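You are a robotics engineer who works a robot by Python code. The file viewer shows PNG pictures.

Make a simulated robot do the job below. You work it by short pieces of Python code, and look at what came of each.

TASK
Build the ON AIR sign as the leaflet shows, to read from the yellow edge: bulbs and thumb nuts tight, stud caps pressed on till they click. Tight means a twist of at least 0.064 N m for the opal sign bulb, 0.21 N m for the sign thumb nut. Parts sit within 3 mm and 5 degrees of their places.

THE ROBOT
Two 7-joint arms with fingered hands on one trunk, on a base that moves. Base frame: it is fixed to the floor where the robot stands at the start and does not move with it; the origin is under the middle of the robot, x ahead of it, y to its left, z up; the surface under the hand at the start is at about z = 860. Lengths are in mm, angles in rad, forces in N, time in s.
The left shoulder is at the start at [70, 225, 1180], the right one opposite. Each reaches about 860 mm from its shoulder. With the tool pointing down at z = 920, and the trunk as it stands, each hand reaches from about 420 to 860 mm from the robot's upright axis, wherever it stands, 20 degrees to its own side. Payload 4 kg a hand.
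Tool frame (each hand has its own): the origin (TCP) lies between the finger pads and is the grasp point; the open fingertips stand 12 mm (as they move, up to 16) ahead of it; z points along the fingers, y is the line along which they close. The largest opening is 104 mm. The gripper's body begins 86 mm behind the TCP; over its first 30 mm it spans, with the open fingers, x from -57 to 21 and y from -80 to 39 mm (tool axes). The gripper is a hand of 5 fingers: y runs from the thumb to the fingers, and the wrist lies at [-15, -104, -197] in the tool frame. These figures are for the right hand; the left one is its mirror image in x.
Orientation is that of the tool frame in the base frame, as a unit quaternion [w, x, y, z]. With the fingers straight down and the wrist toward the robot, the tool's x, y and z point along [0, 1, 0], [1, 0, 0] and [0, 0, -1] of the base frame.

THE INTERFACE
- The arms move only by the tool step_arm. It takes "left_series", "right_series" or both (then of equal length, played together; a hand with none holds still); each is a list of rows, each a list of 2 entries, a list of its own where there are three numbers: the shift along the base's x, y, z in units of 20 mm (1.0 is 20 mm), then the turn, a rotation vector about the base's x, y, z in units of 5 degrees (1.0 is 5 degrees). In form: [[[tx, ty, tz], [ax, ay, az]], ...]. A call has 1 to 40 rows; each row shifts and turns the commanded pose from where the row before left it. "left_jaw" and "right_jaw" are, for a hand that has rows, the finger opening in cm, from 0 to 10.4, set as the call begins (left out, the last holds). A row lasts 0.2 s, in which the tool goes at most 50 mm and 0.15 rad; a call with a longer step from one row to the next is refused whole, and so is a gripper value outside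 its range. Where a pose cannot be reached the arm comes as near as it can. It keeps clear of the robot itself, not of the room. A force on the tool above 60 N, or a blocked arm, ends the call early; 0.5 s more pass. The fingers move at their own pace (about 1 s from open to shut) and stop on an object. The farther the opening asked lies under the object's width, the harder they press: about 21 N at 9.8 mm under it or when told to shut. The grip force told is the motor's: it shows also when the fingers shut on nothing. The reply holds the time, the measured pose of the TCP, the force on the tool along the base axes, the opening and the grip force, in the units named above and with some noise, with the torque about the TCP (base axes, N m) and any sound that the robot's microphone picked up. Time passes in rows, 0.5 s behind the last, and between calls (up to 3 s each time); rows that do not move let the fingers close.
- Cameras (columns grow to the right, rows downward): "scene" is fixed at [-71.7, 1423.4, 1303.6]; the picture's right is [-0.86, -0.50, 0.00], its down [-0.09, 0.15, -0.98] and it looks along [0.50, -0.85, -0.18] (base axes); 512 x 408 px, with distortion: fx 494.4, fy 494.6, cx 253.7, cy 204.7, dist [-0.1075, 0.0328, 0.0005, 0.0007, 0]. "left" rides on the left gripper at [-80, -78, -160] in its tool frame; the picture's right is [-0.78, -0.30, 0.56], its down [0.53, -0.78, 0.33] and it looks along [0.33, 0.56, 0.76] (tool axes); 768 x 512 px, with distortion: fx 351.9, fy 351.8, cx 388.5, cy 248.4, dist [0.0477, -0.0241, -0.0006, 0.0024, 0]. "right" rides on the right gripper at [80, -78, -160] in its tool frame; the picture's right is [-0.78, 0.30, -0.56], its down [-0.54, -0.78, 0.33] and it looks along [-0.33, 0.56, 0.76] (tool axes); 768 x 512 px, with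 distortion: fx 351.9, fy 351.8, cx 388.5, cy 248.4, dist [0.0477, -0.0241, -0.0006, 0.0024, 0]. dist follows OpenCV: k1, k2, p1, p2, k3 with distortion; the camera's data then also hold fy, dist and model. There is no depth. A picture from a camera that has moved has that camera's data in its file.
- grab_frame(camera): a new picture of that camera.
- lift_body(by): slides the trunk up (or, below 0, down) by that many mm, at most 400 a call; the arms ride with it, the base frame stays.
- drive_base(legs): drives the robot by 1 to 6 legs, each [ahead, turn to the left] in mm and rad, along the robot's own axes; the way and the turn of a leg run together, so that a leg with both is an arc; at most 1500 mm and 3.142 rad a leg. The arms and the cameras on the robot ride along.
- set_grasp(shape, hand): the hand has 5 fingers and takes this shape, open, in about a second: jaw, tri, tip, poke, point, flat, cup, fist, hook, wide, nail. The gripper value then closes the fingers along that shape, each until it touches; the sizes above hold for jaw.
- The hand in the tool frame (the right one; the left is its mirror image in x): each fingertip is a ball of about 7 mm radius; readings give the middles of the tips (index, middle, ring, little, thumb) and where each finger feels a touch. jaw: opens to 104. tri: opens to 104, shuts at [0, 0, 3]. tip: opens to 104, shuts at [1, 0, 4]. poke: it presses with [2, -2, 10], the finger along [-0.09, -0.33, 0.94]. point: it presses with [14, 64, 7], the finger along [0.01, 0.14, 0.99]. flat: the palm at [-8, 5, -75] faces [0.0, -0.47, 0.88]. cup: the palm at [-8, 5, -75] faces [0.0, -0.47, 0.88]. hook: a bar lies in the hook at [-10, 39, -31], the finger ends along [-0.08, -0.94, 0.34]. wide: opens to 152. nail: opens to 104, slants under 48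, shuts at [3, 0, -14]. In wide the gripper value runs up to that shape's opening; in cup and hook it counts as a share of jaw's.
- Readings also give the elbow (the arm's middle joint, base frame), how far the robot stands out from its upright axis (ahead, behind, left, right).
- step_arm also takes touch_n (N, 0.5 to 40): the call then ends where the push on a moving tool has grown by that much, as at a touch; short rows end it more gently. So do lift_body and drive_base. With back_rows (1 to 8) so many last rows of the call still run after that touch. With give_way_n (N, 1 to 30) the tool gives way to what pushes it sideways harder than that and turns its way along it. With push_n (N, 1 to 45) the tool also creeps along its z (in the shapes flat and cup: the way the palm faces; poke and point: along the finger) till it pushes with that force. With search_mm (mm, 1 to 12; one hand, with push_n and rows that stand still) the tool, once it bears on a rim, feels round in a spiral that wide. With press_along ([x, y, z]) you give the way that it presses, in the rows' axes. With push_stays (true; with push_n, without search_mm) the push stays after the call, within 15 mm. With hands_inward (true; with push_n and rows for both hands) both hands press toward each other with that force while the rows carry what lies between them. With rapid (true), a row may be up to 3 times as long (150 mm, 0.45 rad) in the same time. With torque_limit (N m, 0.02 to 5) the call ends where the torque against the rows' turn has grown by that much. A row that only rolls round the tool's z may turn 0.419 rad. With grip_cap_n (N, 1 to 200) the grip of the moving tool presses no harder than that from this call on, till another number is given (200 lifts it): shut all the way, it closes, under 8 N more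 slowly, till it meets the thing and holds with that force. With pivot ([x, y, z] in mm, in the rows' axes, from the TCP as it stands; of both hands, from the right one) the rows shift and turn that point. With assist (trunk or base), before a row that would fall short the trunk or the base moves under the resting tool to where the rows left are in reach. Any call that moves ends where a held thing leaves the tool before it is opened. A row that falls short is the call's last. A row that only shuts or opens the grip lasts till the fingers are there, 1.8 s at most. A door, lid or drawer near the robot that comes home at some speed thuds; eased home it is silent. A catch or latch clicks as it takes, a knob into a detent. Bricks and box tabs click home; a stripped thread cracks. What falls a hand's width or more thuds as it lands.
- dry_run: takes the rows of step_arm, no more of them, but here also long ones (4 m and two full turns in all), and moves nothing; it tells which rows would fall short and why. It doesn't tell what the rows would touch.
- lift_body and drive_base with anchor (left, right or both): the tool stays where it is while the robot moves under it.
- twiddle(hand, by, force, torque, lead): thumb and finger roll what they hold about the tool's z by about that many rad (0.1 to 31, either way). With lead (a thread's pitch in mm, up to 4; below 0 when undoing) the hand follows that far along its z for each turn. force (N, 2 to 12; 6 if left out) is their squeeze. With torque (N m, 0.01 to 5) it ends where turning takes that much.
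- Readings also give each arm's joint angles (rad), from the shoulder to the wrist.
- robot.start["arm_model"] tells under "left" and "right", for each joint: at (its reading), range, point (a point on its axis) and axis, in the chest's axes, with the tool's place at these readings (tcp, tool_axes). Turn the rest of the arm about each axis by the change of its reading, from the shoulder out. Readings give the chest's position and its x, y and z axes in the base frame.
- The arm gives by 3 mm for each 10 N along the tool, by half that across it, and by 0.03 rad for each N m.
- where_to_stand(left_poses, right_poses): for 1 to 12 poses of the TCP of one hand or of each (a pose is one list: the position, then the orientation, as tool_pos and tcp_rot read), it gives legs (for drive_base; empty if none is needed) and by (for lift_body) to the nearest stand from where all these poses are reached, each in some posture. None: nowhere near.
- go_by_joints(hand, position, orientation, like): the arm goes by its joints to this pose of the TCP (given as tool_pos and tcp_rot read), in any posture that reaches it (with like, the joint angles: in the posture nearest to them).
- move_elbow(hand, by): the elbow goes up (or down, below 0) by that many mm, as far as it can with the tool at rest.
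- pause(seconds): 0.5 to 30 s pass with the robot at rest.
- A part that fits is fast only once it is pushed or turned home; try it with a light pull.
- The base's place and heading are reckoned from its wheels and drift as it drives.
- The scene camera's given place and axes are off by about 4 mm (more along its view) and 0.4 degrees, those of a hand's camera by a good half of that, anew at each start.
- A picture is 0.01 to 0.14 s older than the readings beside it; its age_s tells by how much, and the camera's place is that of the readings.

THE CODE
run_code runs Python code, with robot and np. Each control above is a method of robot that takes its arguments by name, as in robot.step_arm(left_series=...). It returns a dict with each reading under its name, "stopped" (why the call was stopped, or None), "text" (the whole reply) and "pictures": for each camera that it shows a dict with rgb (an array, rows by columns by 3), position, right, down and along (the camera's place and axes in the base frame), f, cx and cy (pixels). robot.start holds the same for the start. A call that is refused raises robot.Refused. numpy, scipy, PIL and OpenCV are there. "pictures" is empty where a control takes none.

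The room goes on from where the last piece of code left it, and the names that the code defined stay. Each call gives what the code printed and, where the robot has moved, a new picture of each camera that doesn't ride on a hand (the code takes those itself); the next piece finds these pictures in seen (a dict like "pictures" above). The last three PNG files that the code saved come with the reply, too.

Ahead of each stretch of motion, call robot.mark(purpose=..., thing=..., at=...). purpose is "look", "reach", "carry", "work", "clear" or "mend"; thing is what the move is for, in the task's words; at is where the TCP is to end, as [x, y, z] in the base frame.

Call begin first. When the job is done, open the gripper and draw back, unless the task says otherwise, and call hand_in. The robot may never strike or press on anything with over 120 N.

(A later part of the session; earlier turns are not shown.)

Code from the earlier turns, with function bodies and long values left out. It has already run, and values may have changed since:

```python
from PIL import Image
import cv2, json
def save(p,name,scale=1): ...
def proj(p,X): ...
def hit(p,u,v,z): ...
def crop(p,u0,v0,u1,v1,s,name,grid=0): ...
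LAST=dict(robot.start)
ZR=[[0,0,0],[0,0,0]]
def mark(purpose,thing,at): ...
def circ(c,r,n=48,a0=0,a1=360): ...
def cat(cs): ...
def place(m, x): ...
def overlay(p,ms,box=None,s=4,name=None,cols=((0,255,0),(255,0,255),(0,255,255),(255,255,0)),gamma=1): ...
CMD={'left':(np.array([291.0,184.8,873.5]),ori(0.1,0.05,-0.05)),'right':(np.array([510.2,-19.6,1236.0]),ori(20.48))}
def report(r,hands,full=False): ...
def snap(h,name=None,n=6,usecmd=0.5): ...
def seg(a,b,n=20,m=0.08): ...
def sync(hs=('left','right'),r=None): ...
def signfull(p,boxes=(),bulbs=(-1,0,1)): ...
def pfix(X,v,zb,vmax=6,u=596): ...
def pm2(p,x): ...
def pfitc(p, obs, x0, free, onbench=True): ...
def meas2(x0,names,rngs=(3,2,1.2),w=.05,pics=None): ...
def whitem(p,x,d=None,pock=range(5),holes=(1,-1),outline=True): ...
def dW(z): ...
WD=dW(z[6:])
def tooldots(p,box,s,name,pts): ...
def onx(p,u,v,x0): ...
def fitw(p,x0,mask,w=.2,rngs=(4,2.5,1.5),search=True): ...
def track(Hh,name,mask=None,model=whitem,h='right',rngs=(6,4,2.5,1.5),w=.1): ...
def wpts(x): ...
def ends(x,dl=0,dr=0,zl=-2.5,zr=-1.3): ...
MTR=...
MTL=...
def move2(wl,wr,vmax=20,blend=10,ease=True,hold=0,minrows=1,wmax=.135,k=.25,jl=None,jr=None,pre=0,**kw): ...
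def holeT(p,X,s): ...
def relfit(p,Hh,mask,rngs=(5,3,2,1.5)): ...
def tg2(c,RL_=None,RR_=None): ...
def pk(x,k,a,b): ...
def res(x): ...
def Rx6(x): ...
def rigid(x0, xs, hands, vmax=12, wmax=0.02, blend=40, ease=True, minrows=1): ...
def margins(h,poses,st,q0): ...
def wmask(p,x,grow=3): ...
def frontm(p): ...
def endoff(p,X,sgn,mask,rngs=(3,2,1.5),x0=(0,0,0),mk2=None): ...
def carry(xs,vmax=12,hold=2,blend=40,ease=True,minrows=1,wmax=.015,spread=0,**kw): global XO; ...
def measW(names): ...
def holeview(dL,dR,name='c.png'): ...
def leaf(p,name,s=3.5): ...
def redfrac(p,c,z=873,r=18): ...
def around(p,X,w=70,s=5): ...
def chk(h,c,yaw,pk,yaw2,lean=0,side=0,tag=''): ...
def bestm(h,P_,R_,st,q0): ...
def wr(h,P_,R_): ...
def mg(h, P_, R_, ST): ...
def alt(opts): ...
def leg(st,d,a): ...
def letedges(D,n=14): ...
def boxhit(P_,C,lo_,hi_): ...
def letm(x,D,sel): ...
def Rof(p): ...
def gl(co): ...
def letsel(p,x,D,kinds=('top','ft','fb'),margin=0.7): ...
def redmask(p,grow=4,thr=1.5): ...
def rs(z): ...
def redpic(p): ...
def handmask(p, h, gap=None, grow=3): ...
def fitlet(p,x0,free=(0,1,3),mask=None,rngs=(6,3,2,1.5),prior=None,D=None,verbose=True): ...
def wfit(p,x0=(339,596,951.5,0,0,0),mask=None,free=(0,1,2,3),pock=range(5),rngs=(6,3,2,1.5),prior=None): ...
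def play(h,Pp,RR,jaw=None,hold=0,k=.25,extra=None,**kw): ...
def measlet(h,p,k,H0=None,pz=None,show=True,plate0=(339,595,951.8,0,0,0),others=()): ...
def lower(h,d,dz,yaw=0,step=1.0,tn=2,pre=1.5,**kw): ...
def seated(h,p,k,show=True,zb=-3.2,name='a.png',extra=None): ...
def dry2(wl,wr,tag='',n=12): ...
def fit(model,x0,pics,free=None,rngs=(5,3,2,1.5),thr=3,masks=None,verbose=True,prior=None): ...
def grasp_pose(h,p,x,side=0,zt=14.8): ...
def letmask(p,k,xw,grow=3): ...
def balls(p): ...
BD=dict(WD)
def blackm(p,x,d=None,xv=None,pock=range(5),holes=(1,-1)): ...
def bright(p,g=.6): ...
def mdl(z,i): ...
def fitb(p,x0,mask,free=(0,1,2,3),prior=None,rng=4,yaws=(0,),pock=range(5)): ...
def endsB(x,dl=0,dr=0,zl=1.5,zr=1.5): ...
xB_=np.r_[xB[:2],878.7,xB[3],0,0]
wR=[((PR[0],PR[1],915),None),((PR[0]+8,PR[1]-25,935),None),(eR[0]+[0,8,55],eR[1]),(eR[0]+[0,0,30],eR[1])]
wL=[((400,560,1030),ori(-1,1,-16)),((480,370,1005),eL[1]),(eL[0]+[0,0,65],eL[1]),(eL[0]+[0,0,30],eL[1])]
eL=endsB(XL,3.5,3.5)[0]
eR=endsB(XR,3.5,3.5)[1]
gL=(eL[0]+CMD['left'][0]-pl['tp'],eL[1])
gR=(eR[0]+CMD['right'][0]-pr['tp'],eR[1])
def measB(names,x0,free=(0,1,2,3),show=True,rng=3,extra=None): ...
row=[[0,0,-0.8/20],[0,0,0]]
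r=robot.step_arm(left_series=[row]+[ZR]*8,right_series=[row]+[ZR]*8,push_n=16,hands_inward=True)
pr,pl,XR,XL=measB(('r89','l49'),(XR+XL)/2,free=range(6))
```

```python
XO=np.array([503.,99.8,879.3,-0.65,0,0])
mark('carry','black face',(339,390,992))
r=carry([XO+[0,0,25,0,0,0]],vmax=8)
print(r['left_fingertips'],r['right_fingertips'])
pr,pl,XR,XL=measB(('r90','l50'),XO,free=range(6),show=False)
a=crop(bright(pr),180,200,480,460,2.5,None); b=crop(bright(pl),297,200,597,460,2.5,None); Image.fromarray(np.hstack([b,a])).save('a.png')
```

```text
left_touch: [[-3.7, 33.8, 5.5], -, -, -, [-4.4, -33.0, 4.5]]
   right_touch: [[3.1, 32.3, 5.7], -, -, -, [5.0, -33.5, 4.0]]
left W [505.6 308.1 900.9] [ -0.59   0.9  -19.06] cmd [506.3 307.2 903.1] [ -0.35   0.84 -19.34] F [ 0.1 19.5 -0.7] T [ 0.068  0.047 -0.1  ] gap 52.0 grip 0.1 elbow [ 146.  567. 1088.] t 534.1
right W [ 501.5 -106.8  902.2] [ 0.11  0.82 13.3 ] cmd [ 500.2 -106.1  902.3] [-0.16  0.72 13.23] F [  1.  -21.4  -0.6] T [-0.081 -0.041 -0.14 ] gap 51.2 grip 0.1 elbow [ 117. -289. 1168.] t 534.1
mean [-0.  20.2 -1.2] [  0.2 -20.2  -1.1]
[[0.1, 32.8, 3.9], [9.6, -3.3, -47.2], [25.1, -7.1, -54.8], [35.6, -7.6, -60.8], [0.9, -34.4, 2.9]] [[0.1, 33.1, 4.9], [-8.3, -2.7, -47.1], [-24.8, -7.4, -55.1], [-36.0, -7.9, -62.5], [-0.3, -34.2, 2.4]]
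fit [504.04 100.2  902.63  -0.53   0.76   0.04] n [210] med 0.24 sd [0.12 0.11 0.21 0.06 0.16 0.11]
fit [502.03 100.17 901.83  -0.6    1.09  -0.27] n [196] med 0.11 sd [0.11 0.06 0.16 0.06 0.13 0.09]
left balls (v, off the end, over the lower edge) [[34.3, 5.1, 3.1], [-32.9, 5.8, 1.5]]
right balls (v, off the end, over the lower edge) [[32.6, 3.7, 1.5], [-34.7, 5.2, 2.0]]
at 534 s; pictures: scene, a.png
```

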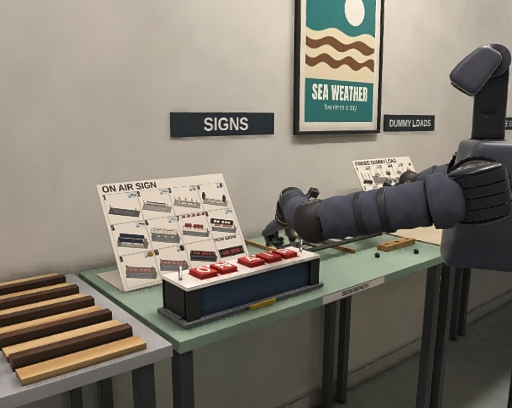

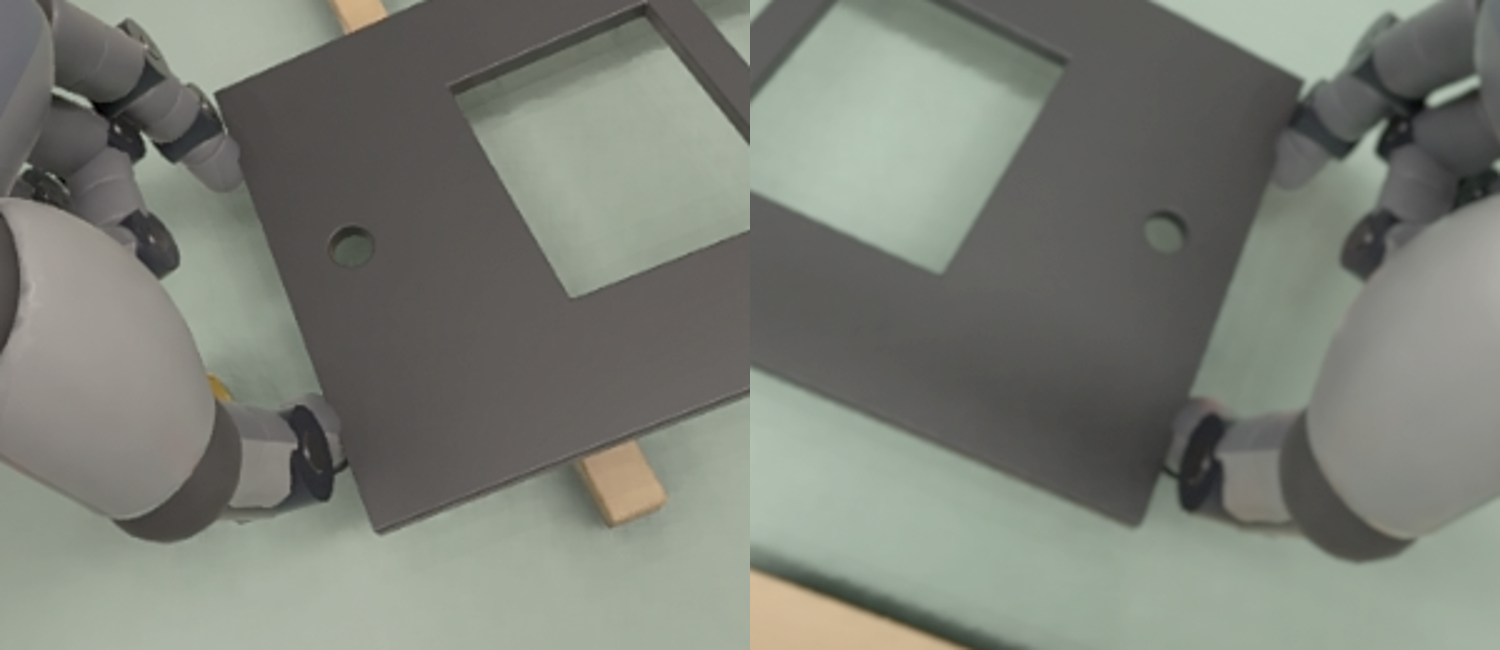

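```python
r=carry([np.array([500,115,985,-0.5,0,0]),np.array([488,200,1014,-0.3,0,0]),np.array([470,400,1014,0,0,0])],vmax=17,blend=35)
print(r['left_fingertips'],r['right_fingertips'])
pr,pl,XR,XL=measB(('r91','l51'),XO-[0,0,2,0,0,0],free=range(6),show=False)
a=crop(bright(pr),180,200,480,460,2.5,None); b=crop(bright(pl),297,200,597,460,2.5,None); Image.fromarray(np.hstack([b,a])).save('a.png')
```

```text
left_touch: [[-4.3, 34.0, 5.3], -, -, -, [-3.7, -34.1, 3.7]]
   right_touch: [[4.7, 32.5, 5.2], -, -, -, [3.9, -33.9, 3.4]]
left W [ 469.   609.1 1013. ] [ -0.06   1.23 -19.28] cmd [ 470.9  607.4 1012.8] [  0.3    0.84 -19.34] F [ 0.3 24.  -1. ] T [ 0.06  -0.074  0.   ] gap 52.1 grip 0.1 elbow [  55.  690. 1134.] t 539.4
right W [ 472.3  195.8 1011.7] [ 0.79  0.69 12.98] cmd [ 469.6  194.  1012. ] [ 0.49  0.72 13.23] F [  0.4 -22.9  -0.8] T [-0.089  0.009 -0.01 ] gap 52.4 grip 0.1 elbow [ 321. -173. 1181.] t 539.4
mean [-0.  23.4 -0.7] [  0.  -22.9  -1.1]
[[0.1, 32.8, 3.9], [9.6, -3.3, -47.2], [25.1, -7.1, -54.8], [35.6, -7.6, -60.8], [0.9, -34.4, 2.9]] [[-0.7, 32.5, 4.0], [-8.3, -2.7, -47.1], [-24.8, -7.4, -55.1], [-36.0, -7.9, -62.5], [-0.5, -34.6, 2.8]]
fit [ 470.49  402.21 1014.22    0.74   -0.35    0.79] n [206] med 0.23 sd [0.11 0.09 0.18 0.05 0.17 0.11]
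fit [ 470.09  401.25 1012.56    0.62   -0.      0.22] n [195] med 0.13 sd [0.12 0.06 0.18 0.06 0.14 0.1 ]
left balls (v, off the end, over the lower edge) [[34.0, 4.6, 2.3], [-33.2, 6.0, 1.7]]
right balls (v, off the end, over the lower edge) [[31.6, 4.5, 2.2], [-35.5, 4.4, 3.0]]
at 539 s; pictures: scene, a.png
```

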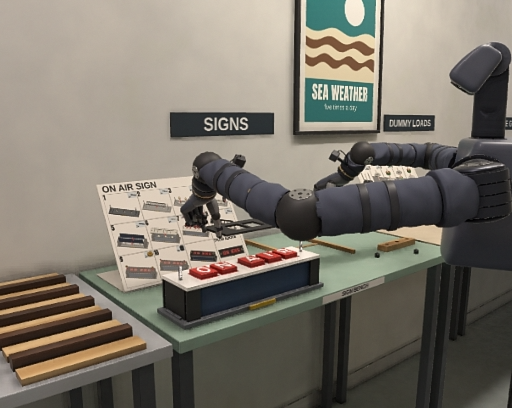

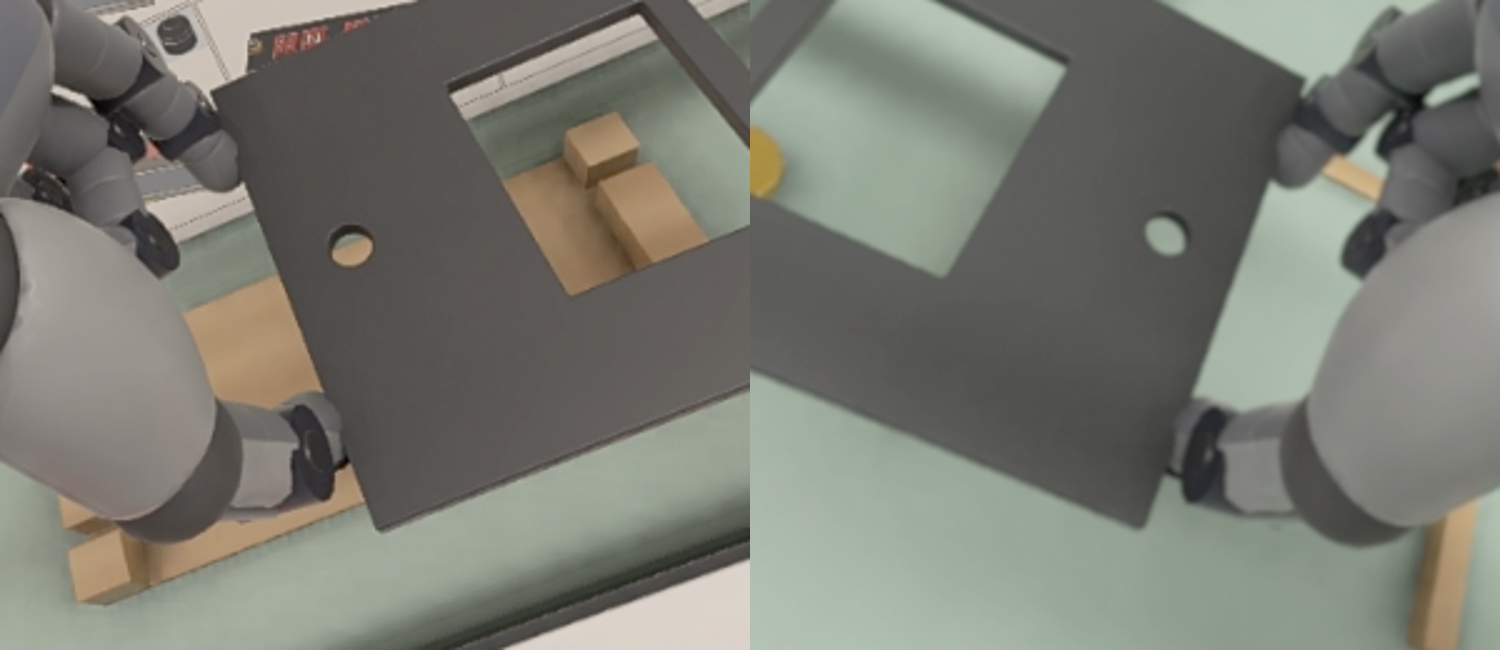

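```python
r=carry([np.array([345,586,1013,-0.6,0,0]),np.array([338.2,594.8,998,-0.6,0,0])],vmax=15,blend=14,spread=0.8)
print(r['left_fingertips'],r['right_fingertips'])
pr=snap('right','r92'); pl=snap('left','l52'); save(bright(pr),'a.png',2); save(bright(pl),'b.png',2)
```

```text
left_touch: [[-3.0, 33.7, 5.8], -, -, -, [-4.0, -33.0, 3.0]]
   right_touch: [[4.2, 32.9, 5.1], -, -, -, [4.2, -34.5, 4.0]]
left W [337.5 804.3 998.3] [ -0.1    1.21 -19.16] cmd [341.3 802.6 996.8] [ -0.3    0.84 -19.34] F [ 0.6 25.5 -0.9] T [ 0.08  -0.013  0.19 ] gap 52.3 grip 0.2 elbow [ -46.  748. 1127.] t 543.7
right W [338.3 390.6 994. ] [ 0.28  0.89 13.16] cmd [335.6 388.4 996. ] [-0.11  0.72 13.23] F [ -0.6 -25.2  -1.9] T [-0.075  0.057 -0.1  ] gap 52.0 grip 0.2 elbow [ 394.   65. 1185.] t 543.7
mean [ 0.3 25.3 -0.6] [ -0.1 -25.1  -1.6]
[[0.1, 32.8, 3.9], [9.6, -3.3, -47.2], [25.1, -7.1, -54.8], [35.6, -7.6, -60.8], [0.7, -32.5, 1.6]] [[-0.7, 32.5, 4.0], [-8.3, -2.7, -47.1], [-24.8, -7.4, -55.1], [-36.0, -7.9, -62.5], [-0.5, -34.6, 2.8]]
at 544 s; pictures: scene, a.png, b.png
```

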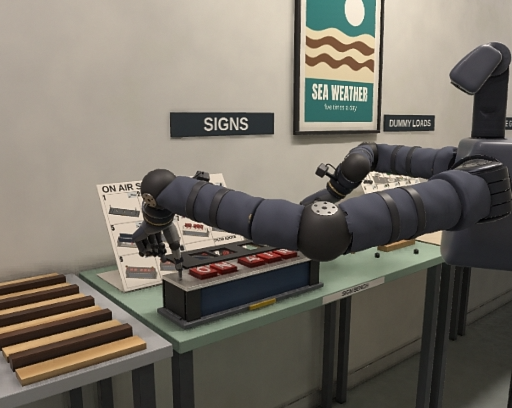

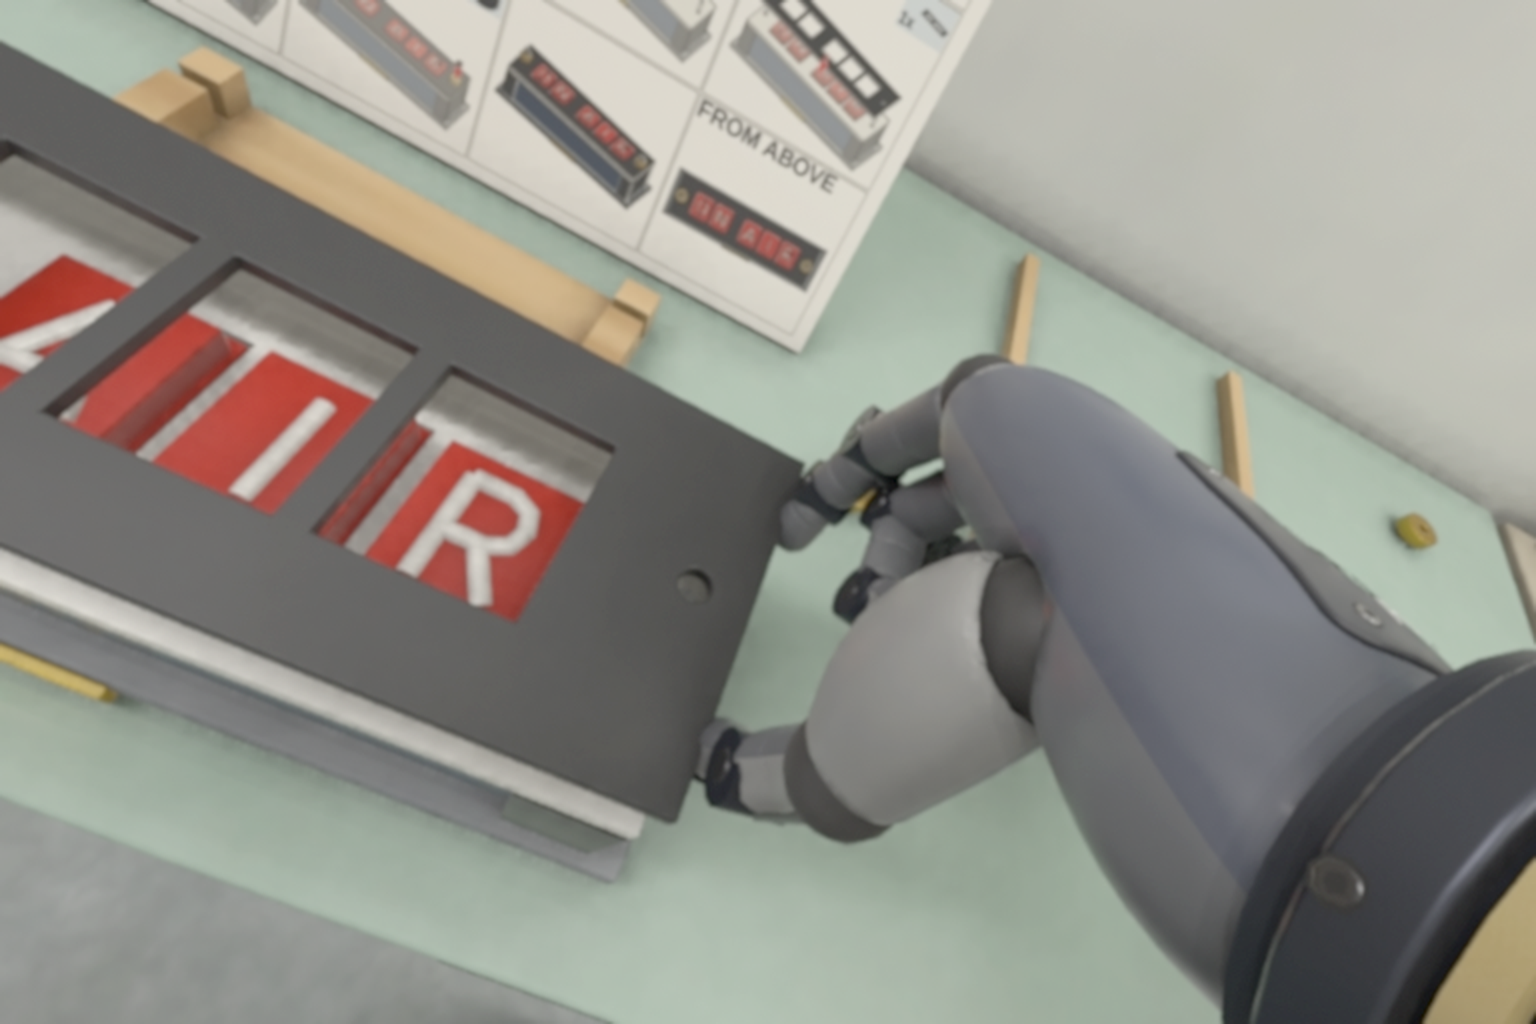

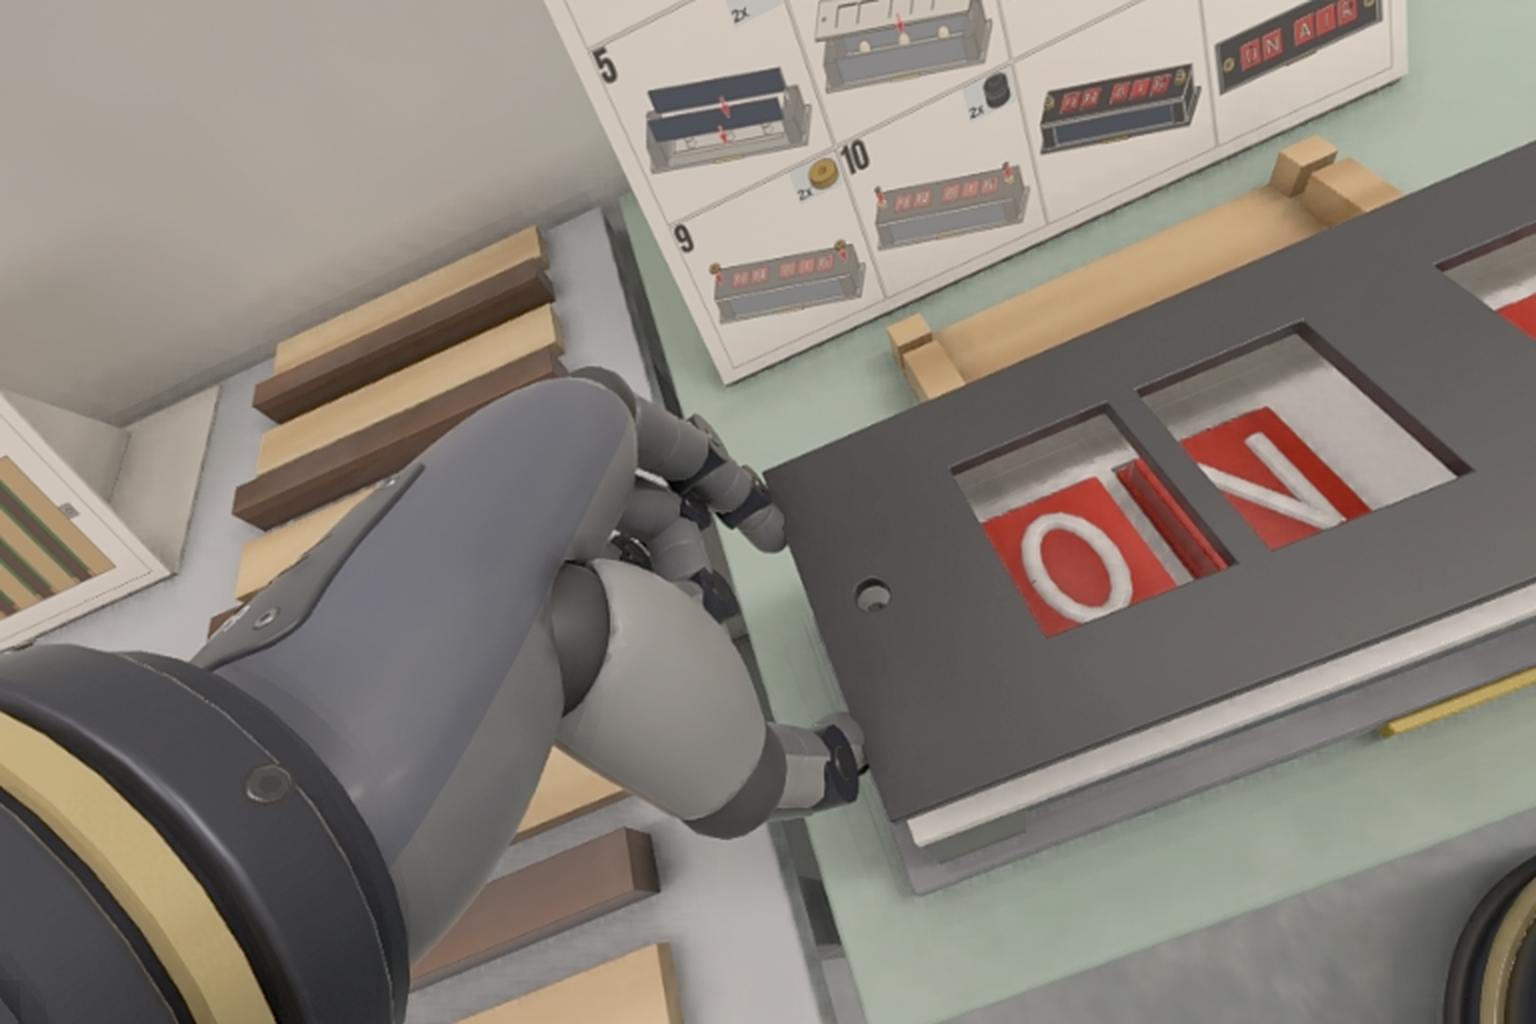

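```python
def facefit(pr,pl,x0):
    x0=np.array(x0,float); pri=lambda x:(x-x0)*[.02,.02,.05,.05,.3,.3]
    return fitb(pr,x0,MTR,free=range(6),prior=pri,rng=2),fitb(pl,x0,MTL,free=range(6),prior=pri,rng=2)
XR,XL=facefit(pr,pl,(338,597,996,0,0,0))
def holeB(X,s,bottom=True): return Rx6(X)@[0,s*BD['hs'],-BD['t']*bottom]+X[:3]
def holes_view(pr,pl,XR,XL,dR=None,dL=None,name='c.png'):
    ims=[]
    for pp,X_,sg,d in((pl,XL,1,dL),(pr,XR,-1,dR)):
        c=holeB(X_,sg,False); hb=holeB(X_,sg); uv=proj(pp,c)[0].astype(int); ms=[circ(c,4.5),circ(hb,4.5)]
        if d is not None: ms+=[circ(hb+d,3.9),circ(hb+d,3.1)]
        ims.append(overlay(pp,ms,[uv[0]-16,uv[1]-14,uv[0]+16,uv[1]+22],22,None,gamma=.45))
    Image.fromarray(np.hstack(ims)).save(name)
def bmask(p,x,grow=2):
    d=BD;P_=np.array([[a*d['hw'],b*d['hl'],c*d['t']] for a in(-1,1) for b in np.linspace(-1,1,41) for c in(0,-1)]); uv=proj(p,place((P_,P_),x)[0]); uv=uv[np.isfinite(uv).all(1)]
    m=np.zeros(p['rgb'].shape[:2],np.uint8); cv2.fillPoly(m,[cv2.convexHull(uv.astype(np.float32))[:,0].astype(np.int32)],1); return cv2.dilate(m,np.ones((2*grow+1,)*2,np.uint8))>0
def underfit(p,X,sg,mask,z0=952.2):
    # the white plate's near edge and end, and the blocks' fronts, in the same picture
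    mk=mask|bmask(p,X); fm=frontm(p); fm=(fm[0]-[337.45,596,951.5],fm[1]); x0=np.array([338.5,596.5,z0,0,0,0])
    def m(x,i): return cat([whitem(p,x,pock=[],holes=[]),place(fm,x)])
    x=fit(m,x0,[bright(p)],free=(0,1,2,3),masks=[mk],rngs=(4,2.5,1.5),thr=1.5,prior=lambda x:(x-x0)*[.02,.02,.4,1,1,1])
    st=Rx6(x)@[0,sg*184.9,33.7]+x[:3]; d=st-holeB(X,sg); print('stud - hole bottom',np.round(d,2)); return d,m(x,0)
dR,mR=underfit(pr,XR,-1,MTR); dL,mL=underfit(pl,XL,1,MTL)
holes_view(pr,pl,XR,XL,dR,dL)
overlay(bright(pr),[mR,blackm(pr,XR)],[220,350,380,460],8,'a.png'); overlay(bright(pl),[mL,blackm(pl,XL)],[400,350,560,460],8,'b.png')
```

```text
fit [338.43 597.12 996.63   0.17   0.17   0.62] n [210] med 0.24 sd [0.11 0.08 0.18 0.05 0.15 0.1 ]
fit [337.29 596.9  997.     0.06   0.48   0.41] n [201] med 0.12 sd [0.1  0.07 0.14 0.05 0.15 0.09]
fit [336.87 598.67 960.82   0.17   0.     0.  ] n [113] med 0.12 sd [0.2  0.12 1.1  0.05]
stud - hole bottom [-1.54  1.48  5.6 ]
fit [338.11 596.92 944.32   0.12   0.     0.  ] n [129] med 0.15 sd [0.19 0.08 1.14 0.04]
stud - hole bottom [  0.66  -0.02 -14.6 ]
at 544 s; pictures: c.png, a.png, b.png
```

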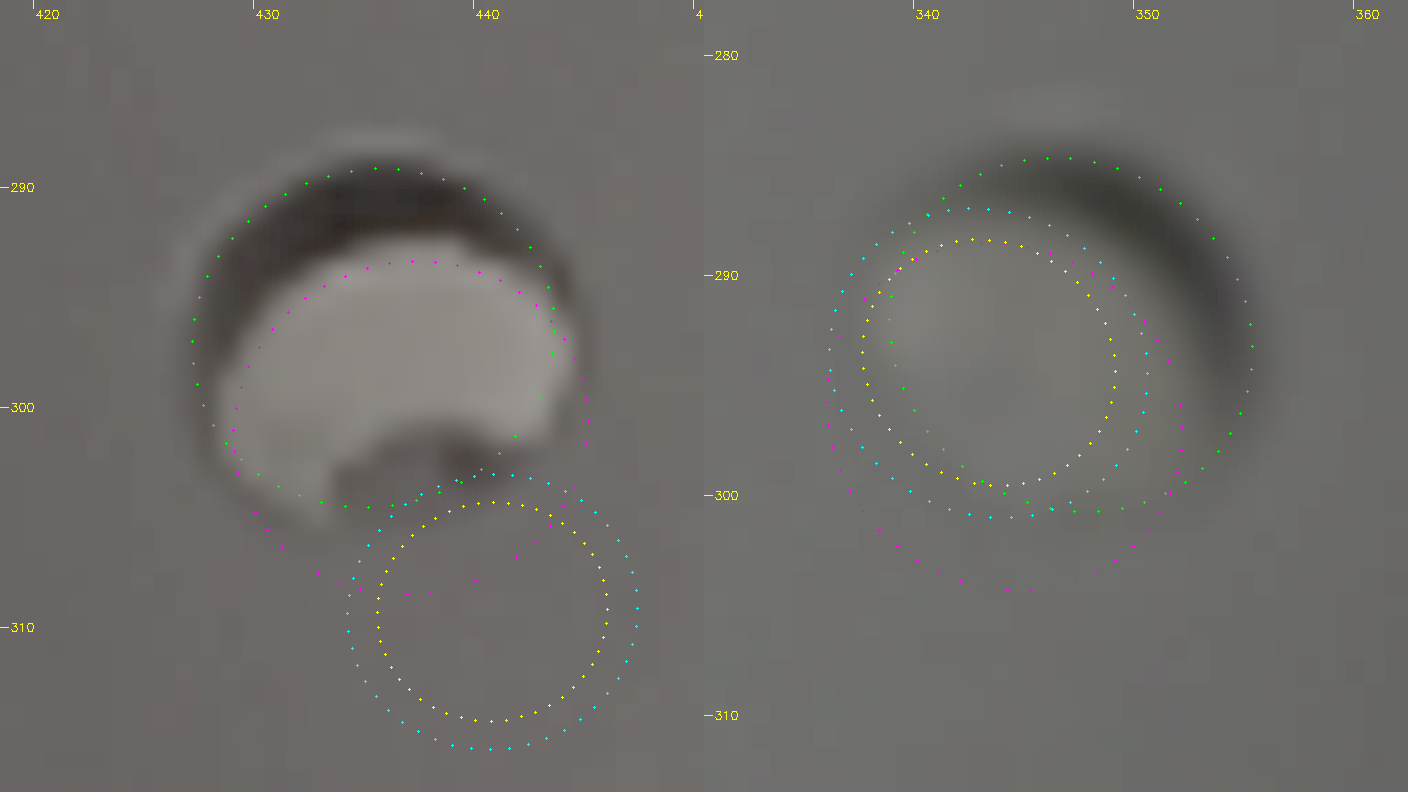

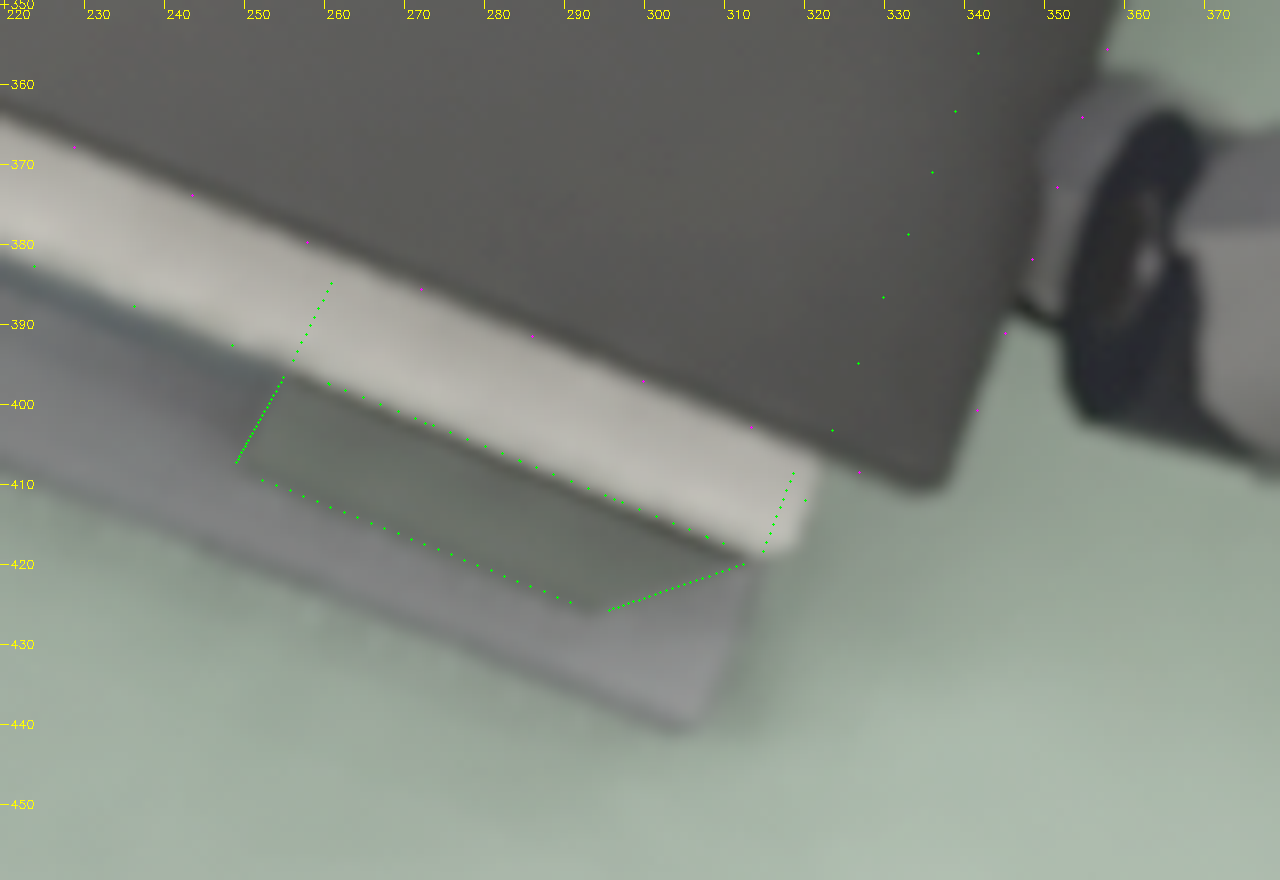

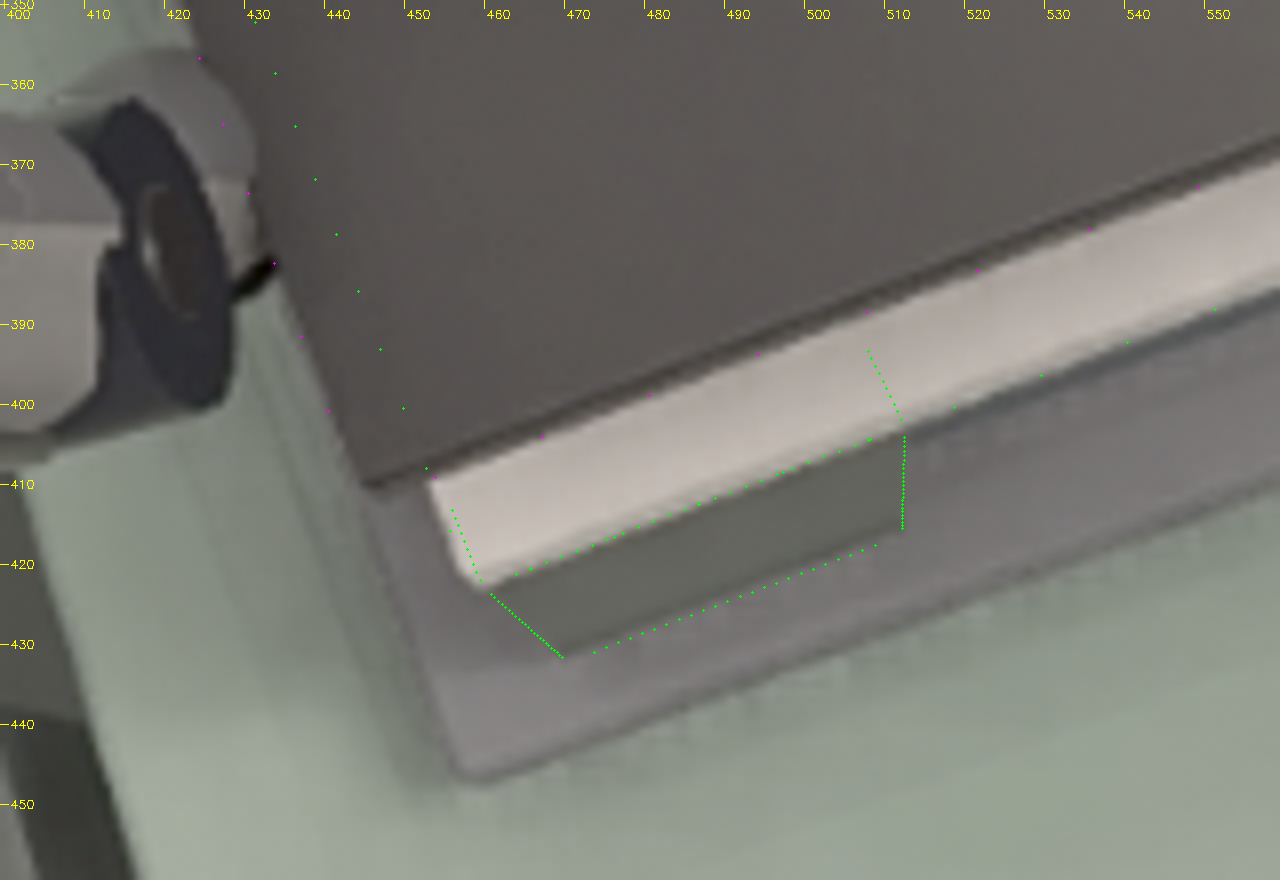

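```python
def underfit(p,X,sg,mask,z0=952.2):
    mk=mask|bmask(p,X); fm=frontm(p); fm=(fm[0]-[337.45,596,951.5],fm[1]); x0=np.array([338,596.5,z0,0,0,0])
    fm=tuple(a[fm[0][:,2]<-7.6] for a in fm)
    ed=cat([seg((-WD['hw'],sg*WD['hl'],0),(-WD['hw']+9,sg*WD['hl'],0),14,.1),seg((-WD['hw'],sg*WD['hl'],-7.5),(-WD['hw'],sg*(WD['hl']-120),-7.5),50,.02)])
    def m(x,i): return cat([place(ed,x),place(fm,x)])
    x=fit(m,x0,[bright(p)],free=(0,1,3),masks=[mk],rngs=(4,2.5,1.5),thr=1.5,prior=lambda x:(x-x0)*[.0,.0,.4,3,1,1])
    st=Rx6(x)@[0,sg*184.9,33.7]+x[:3]; d=st-holeB(X,sg); print('stud - hole bottom',np.round(d,2)); return d,m(x,0)
dR,mR=underfit(pr,XR,-1,MTR); dL,mL=underfit(pl,XL,1,MTL)
print('left by hole view',np.round(hit(pl,438.5,307.6,985.9)-holeB(XL,1),2))
holes_view(pr,pl,XR,XL,dR,dL)
im=crop(pr,331,277,363,313,22,None).astype(float); im=((im-im.min())/(im.max()-im.min())*255).astype(np.uint8); Image.fromarray(im).save('a.png')
```

```text
fit [338.95 598.03 952.2   -0.36   0.     0.  ] n [115] med 0.27 sd [0.23 0.11 0.08]
stud - hole bottom [-1.16  0.84 -3.02]
fit [336.41 596.47 952.2   -0.26   0.     0.  ] n [127] med 0.29 sd [0.21 0.11 0.08]
stud - hole bottom [ 0.21 -0.48 -6.72]
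left by hole view [-1.14  0.82 -6.72]
at 544 s; pictures: c.png, a.png
```

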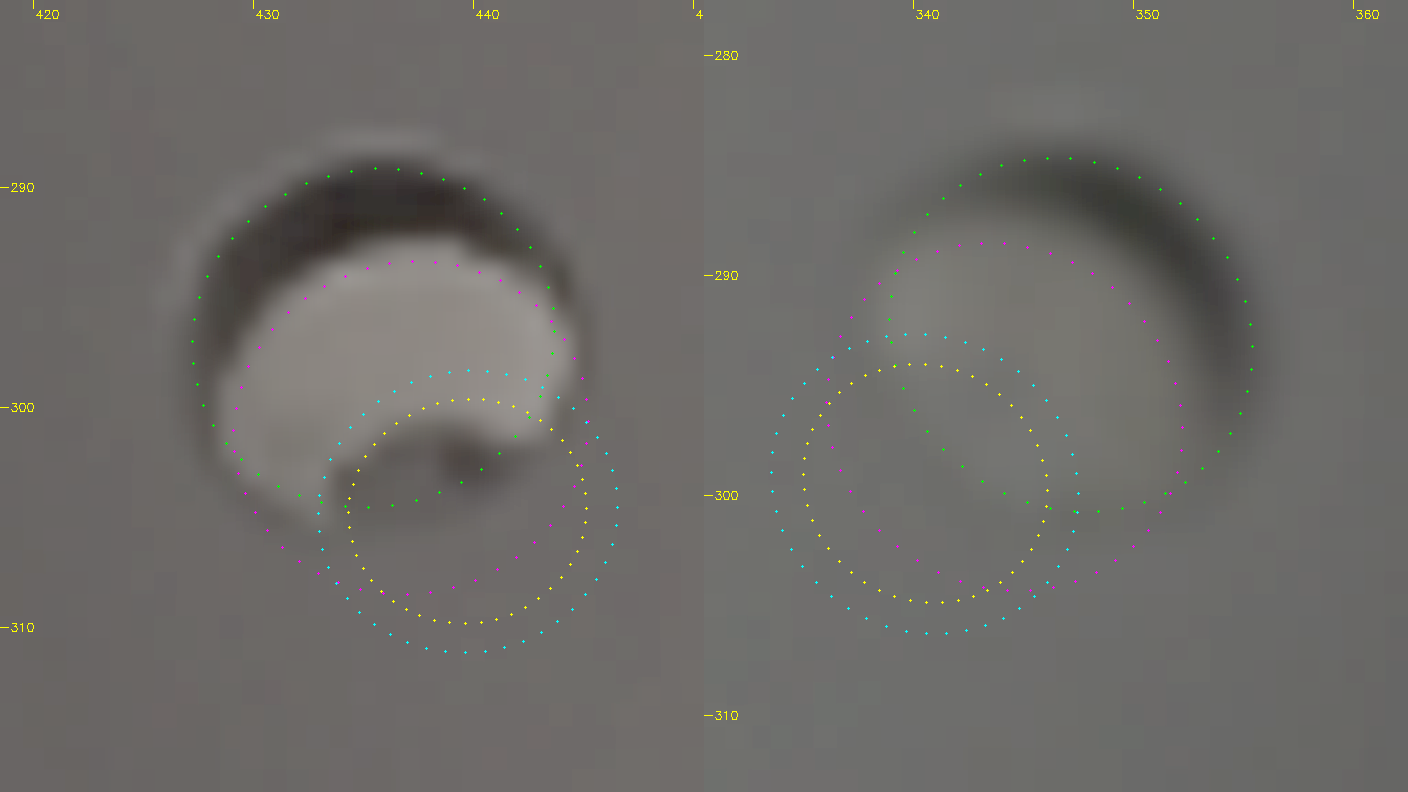

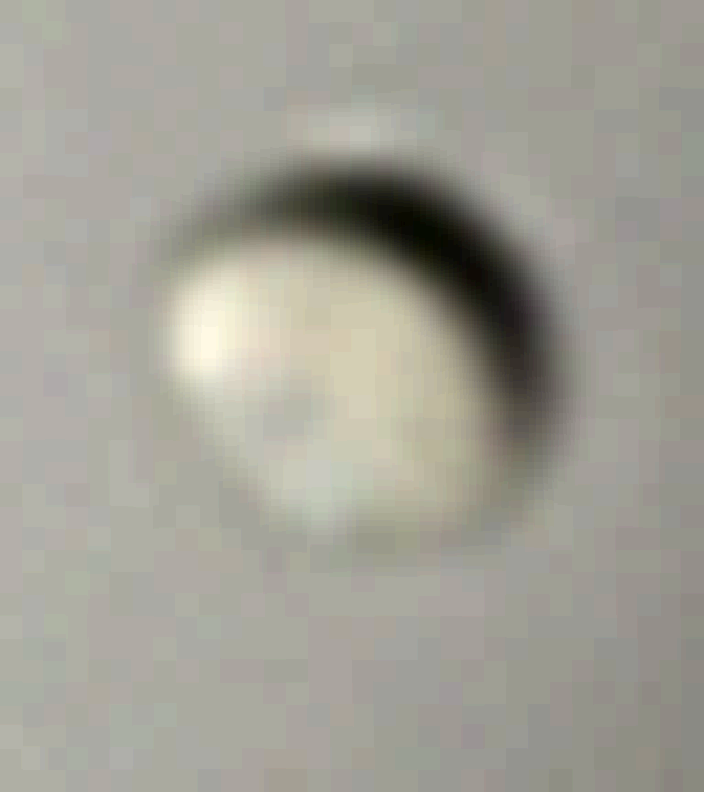

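```python
r=carry([XO+[-1.0,0.7,-3.3,0,0,-0.57]],vmax=1.5,spread=0.6)
pr=snap('right','r93',n=10); pl=snap('left','l53',n=10)
XR,XL=facefit(pr,pl,(337,597.6,993.3,0.1,0.3,0))
dR,mR=underfit(pr,XR,-1,MTR); dL,mL=underfit(pl,XL,1,MTL); holes_view(pr,pl,XR,XL,dR,dL)
def stretch(p,c,name=None):
    uv=proj(p,c)[0].astype(int); im=crop(p,uv[0]-16,uv[1]-14,uv[0]+16,uv[1]+22,22,None).astype(float); return ((im-im.min())/(im.max()-im.min())*255).astype(np.uint8)
Image.fromarray(np.hstack([stretch(pl,holeB(XL,1,False)),stretch(pr,holeB(XR,-1,False))])).save('a.png')
```

```text
left_touch: [[-4.4, 34.7, 4.8], -, -, -, [-4.5, -34.3, 4.8]]
   right_touch: [[4.2, 32.7, 5.5], -, -, -, [4.2, -34.0, 3.5]]
left W [336.8 804.4 991.6] [ -0.08   1.06 -19.41] cmd [340.3 803.5 991.5] [ -0.3    0.83 -19.91] F [ 1.8 26.6 -1. ] T [0.117 0.001 0.19 ] gap 51.8 grip 0.0 elbow [ -46.  744. 1126.] t 545.3
right W [336.9 390.3 992.8] [ 0.27  1.07 12.57] cmd [334.6 388.8 994.7] [-0.11  0.72 12.66] F [ -0.3 -26.3  -0.7] T [-0.091 -0.013 -0.05 ] gap 52.3 grip 0.1 elbow [ 394.   69. 1185.] t 545.3
mean [ 0.4 26.4 -1.4] [ -0.1 -26.9  -1.3]
fit [336.64 596.62 993.27   0.19  -0.26  -0.08] n [209] med 0.25 sd [0.11 0.07 0.18 0.05 0.14 0.1 ]
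fit [336.67 596.34 992.7    0.21  -0.21  -0.29] n [195] med 0.11 sd [0.1  0.07 0.16 0.05 0.14 0.09]
fit [338.75 597.03 952.2   -0.4    0.     0.  ] n [115] med 0.27 sd [0.23 0.12 0.09]
stud - hole bottom [ 0.19  0.42 -1.94]
fit [337.21 595.06 952.2   -0.28   0.     0.  ] n [120] med 0.36 sd [0.22 0.12 0.08]
stud - hole bottom [ 2.1  -1.25 -0.15]
at 545 s; pictures: scene, c.png, a.png
```

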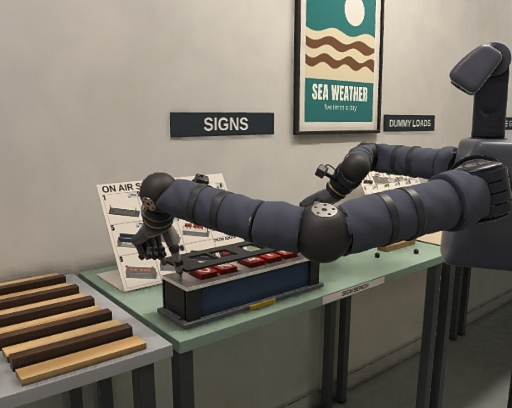

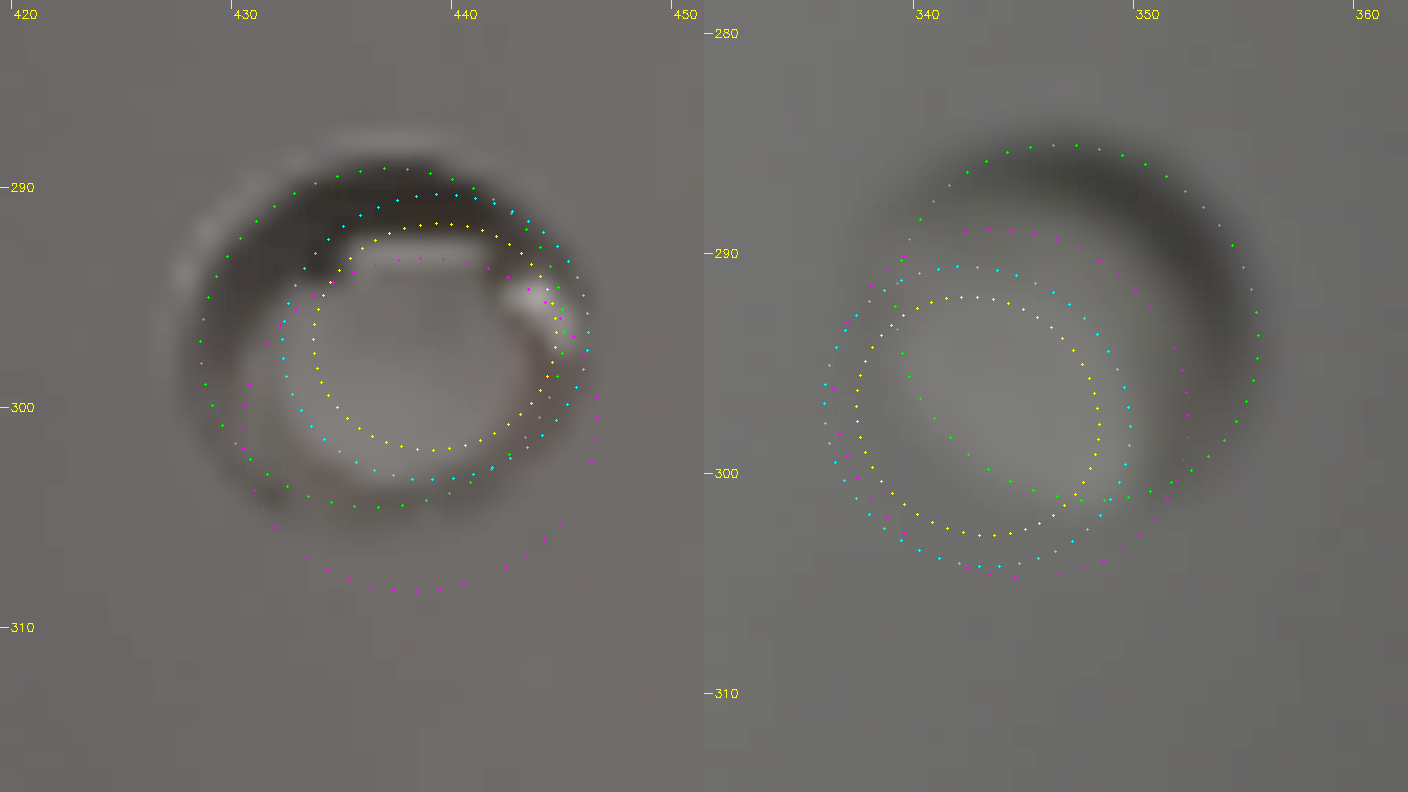

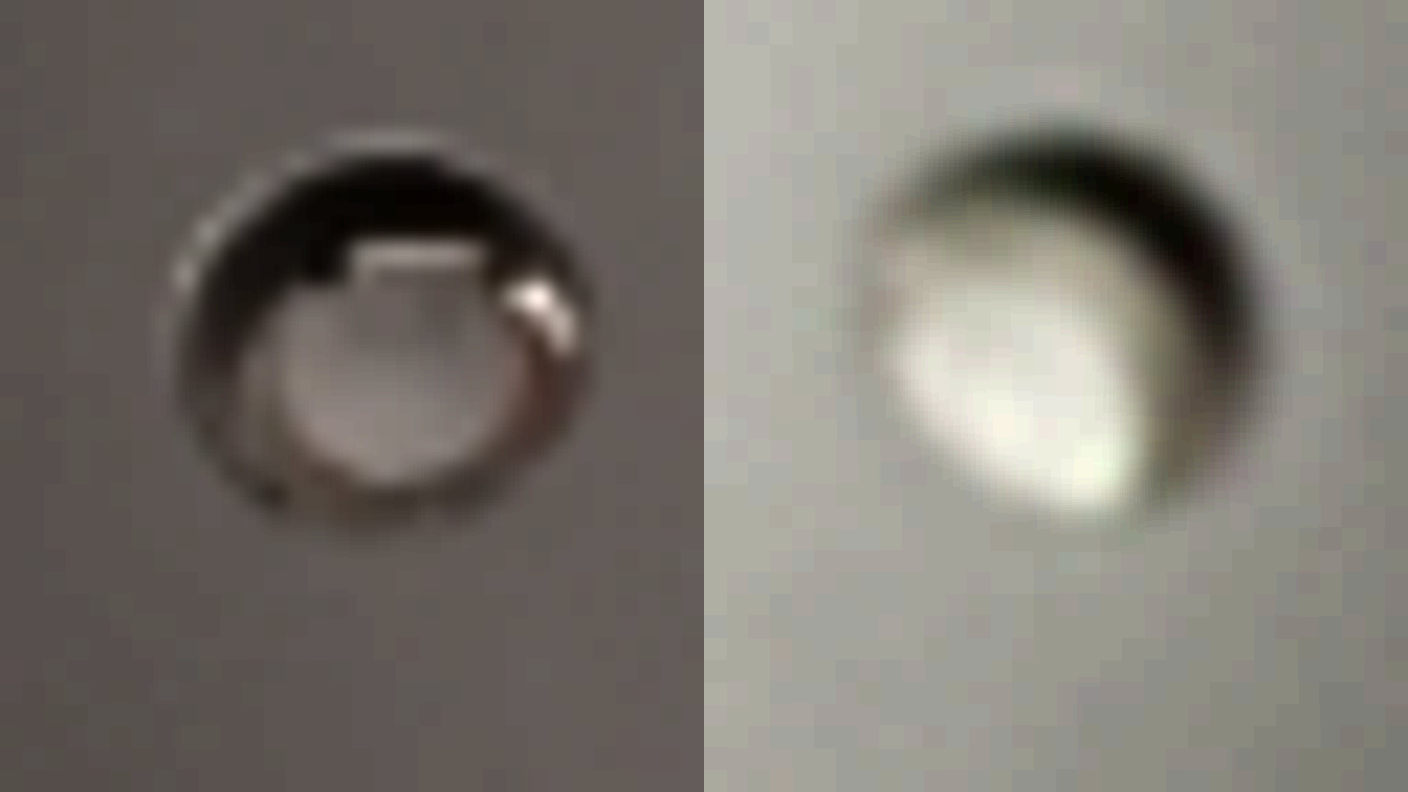

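```python
print('left',np.round(hit(pl,437.6,298.3,985.9)-holeB(XL,1),2),'right',np.round(hit(pr,344.5,296.5,985.9)-holeB(XR,-1),2))
r=carry([XO+[0.7,-0.1,-0.3,-0.08,0,0],XO+[0.8,-0.1,-6,-0.08,0,0]],vmax=1.2,blend=0,spread=0.6,hold=3)
pr=snap('right','r94',n=6); pl=snap('left','l54',n=6)
XR,XL=facefit(pr,pl,(337.4,596.6,987,0.1,-0.2,0))
a=crop(bright(pr),300,250,400,340,7,None); b=crop(bright(pl),385,250,485,340,7,None); Image.fromarray(np.hstack([b,a])).save('a.png')
```

```text
left [ 1.62 -0.06 -0.15] right [ 1.04 -0.16 -1.94]
   left_touch: [[-4.3, 32.8, 5.3], -, -, -, [-4.0, -34.6, 4.1]]
   right_touch: [[4.4, 32.3, 5.0], -, -, -, [4.2, -34.6, 4.2]]
left W [338.8 804.6 985.6] [ -0.3    1.04 -19.42] cmd [341.4 803.7 985.5] [ -0.38   0.83 -19.91] F [ 0.  23.7 -1.6] T [ 0.08  -0.013  0.13 ] gap 51.8 grip 0.1 elbow [ -42.  742. 1122.] t 547.9
right W [338.2 391.2 986.8] [ 0.22  1.1  12.55] cmd [335.1 388.4 988.7] [-0.19  0.72 12.66] F [  0.2 -25.4  -1.5] T [-0.098  0.006 -0.07 ] gap 52.0 grip 0.0 elbow [ 394.   70. 1179.] t 547.9
mean [ 0.2 24.6 -1.2] [ -0.  -24.8  -1.2]
fit [338.82 597.71 987.14   0.05   0.08  -0.09] n [202] med 0.25 sd [0.12 0.08 0.2  0.06 0.14 0.11]
fit [338.38 596.59 986.46   0.12   0.19  -0.18] n [195] med 0.11 sd [0.1  0.06 0.14 0.05 0.13 0.08]
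at 548 s; pictures: scene, a.png
```

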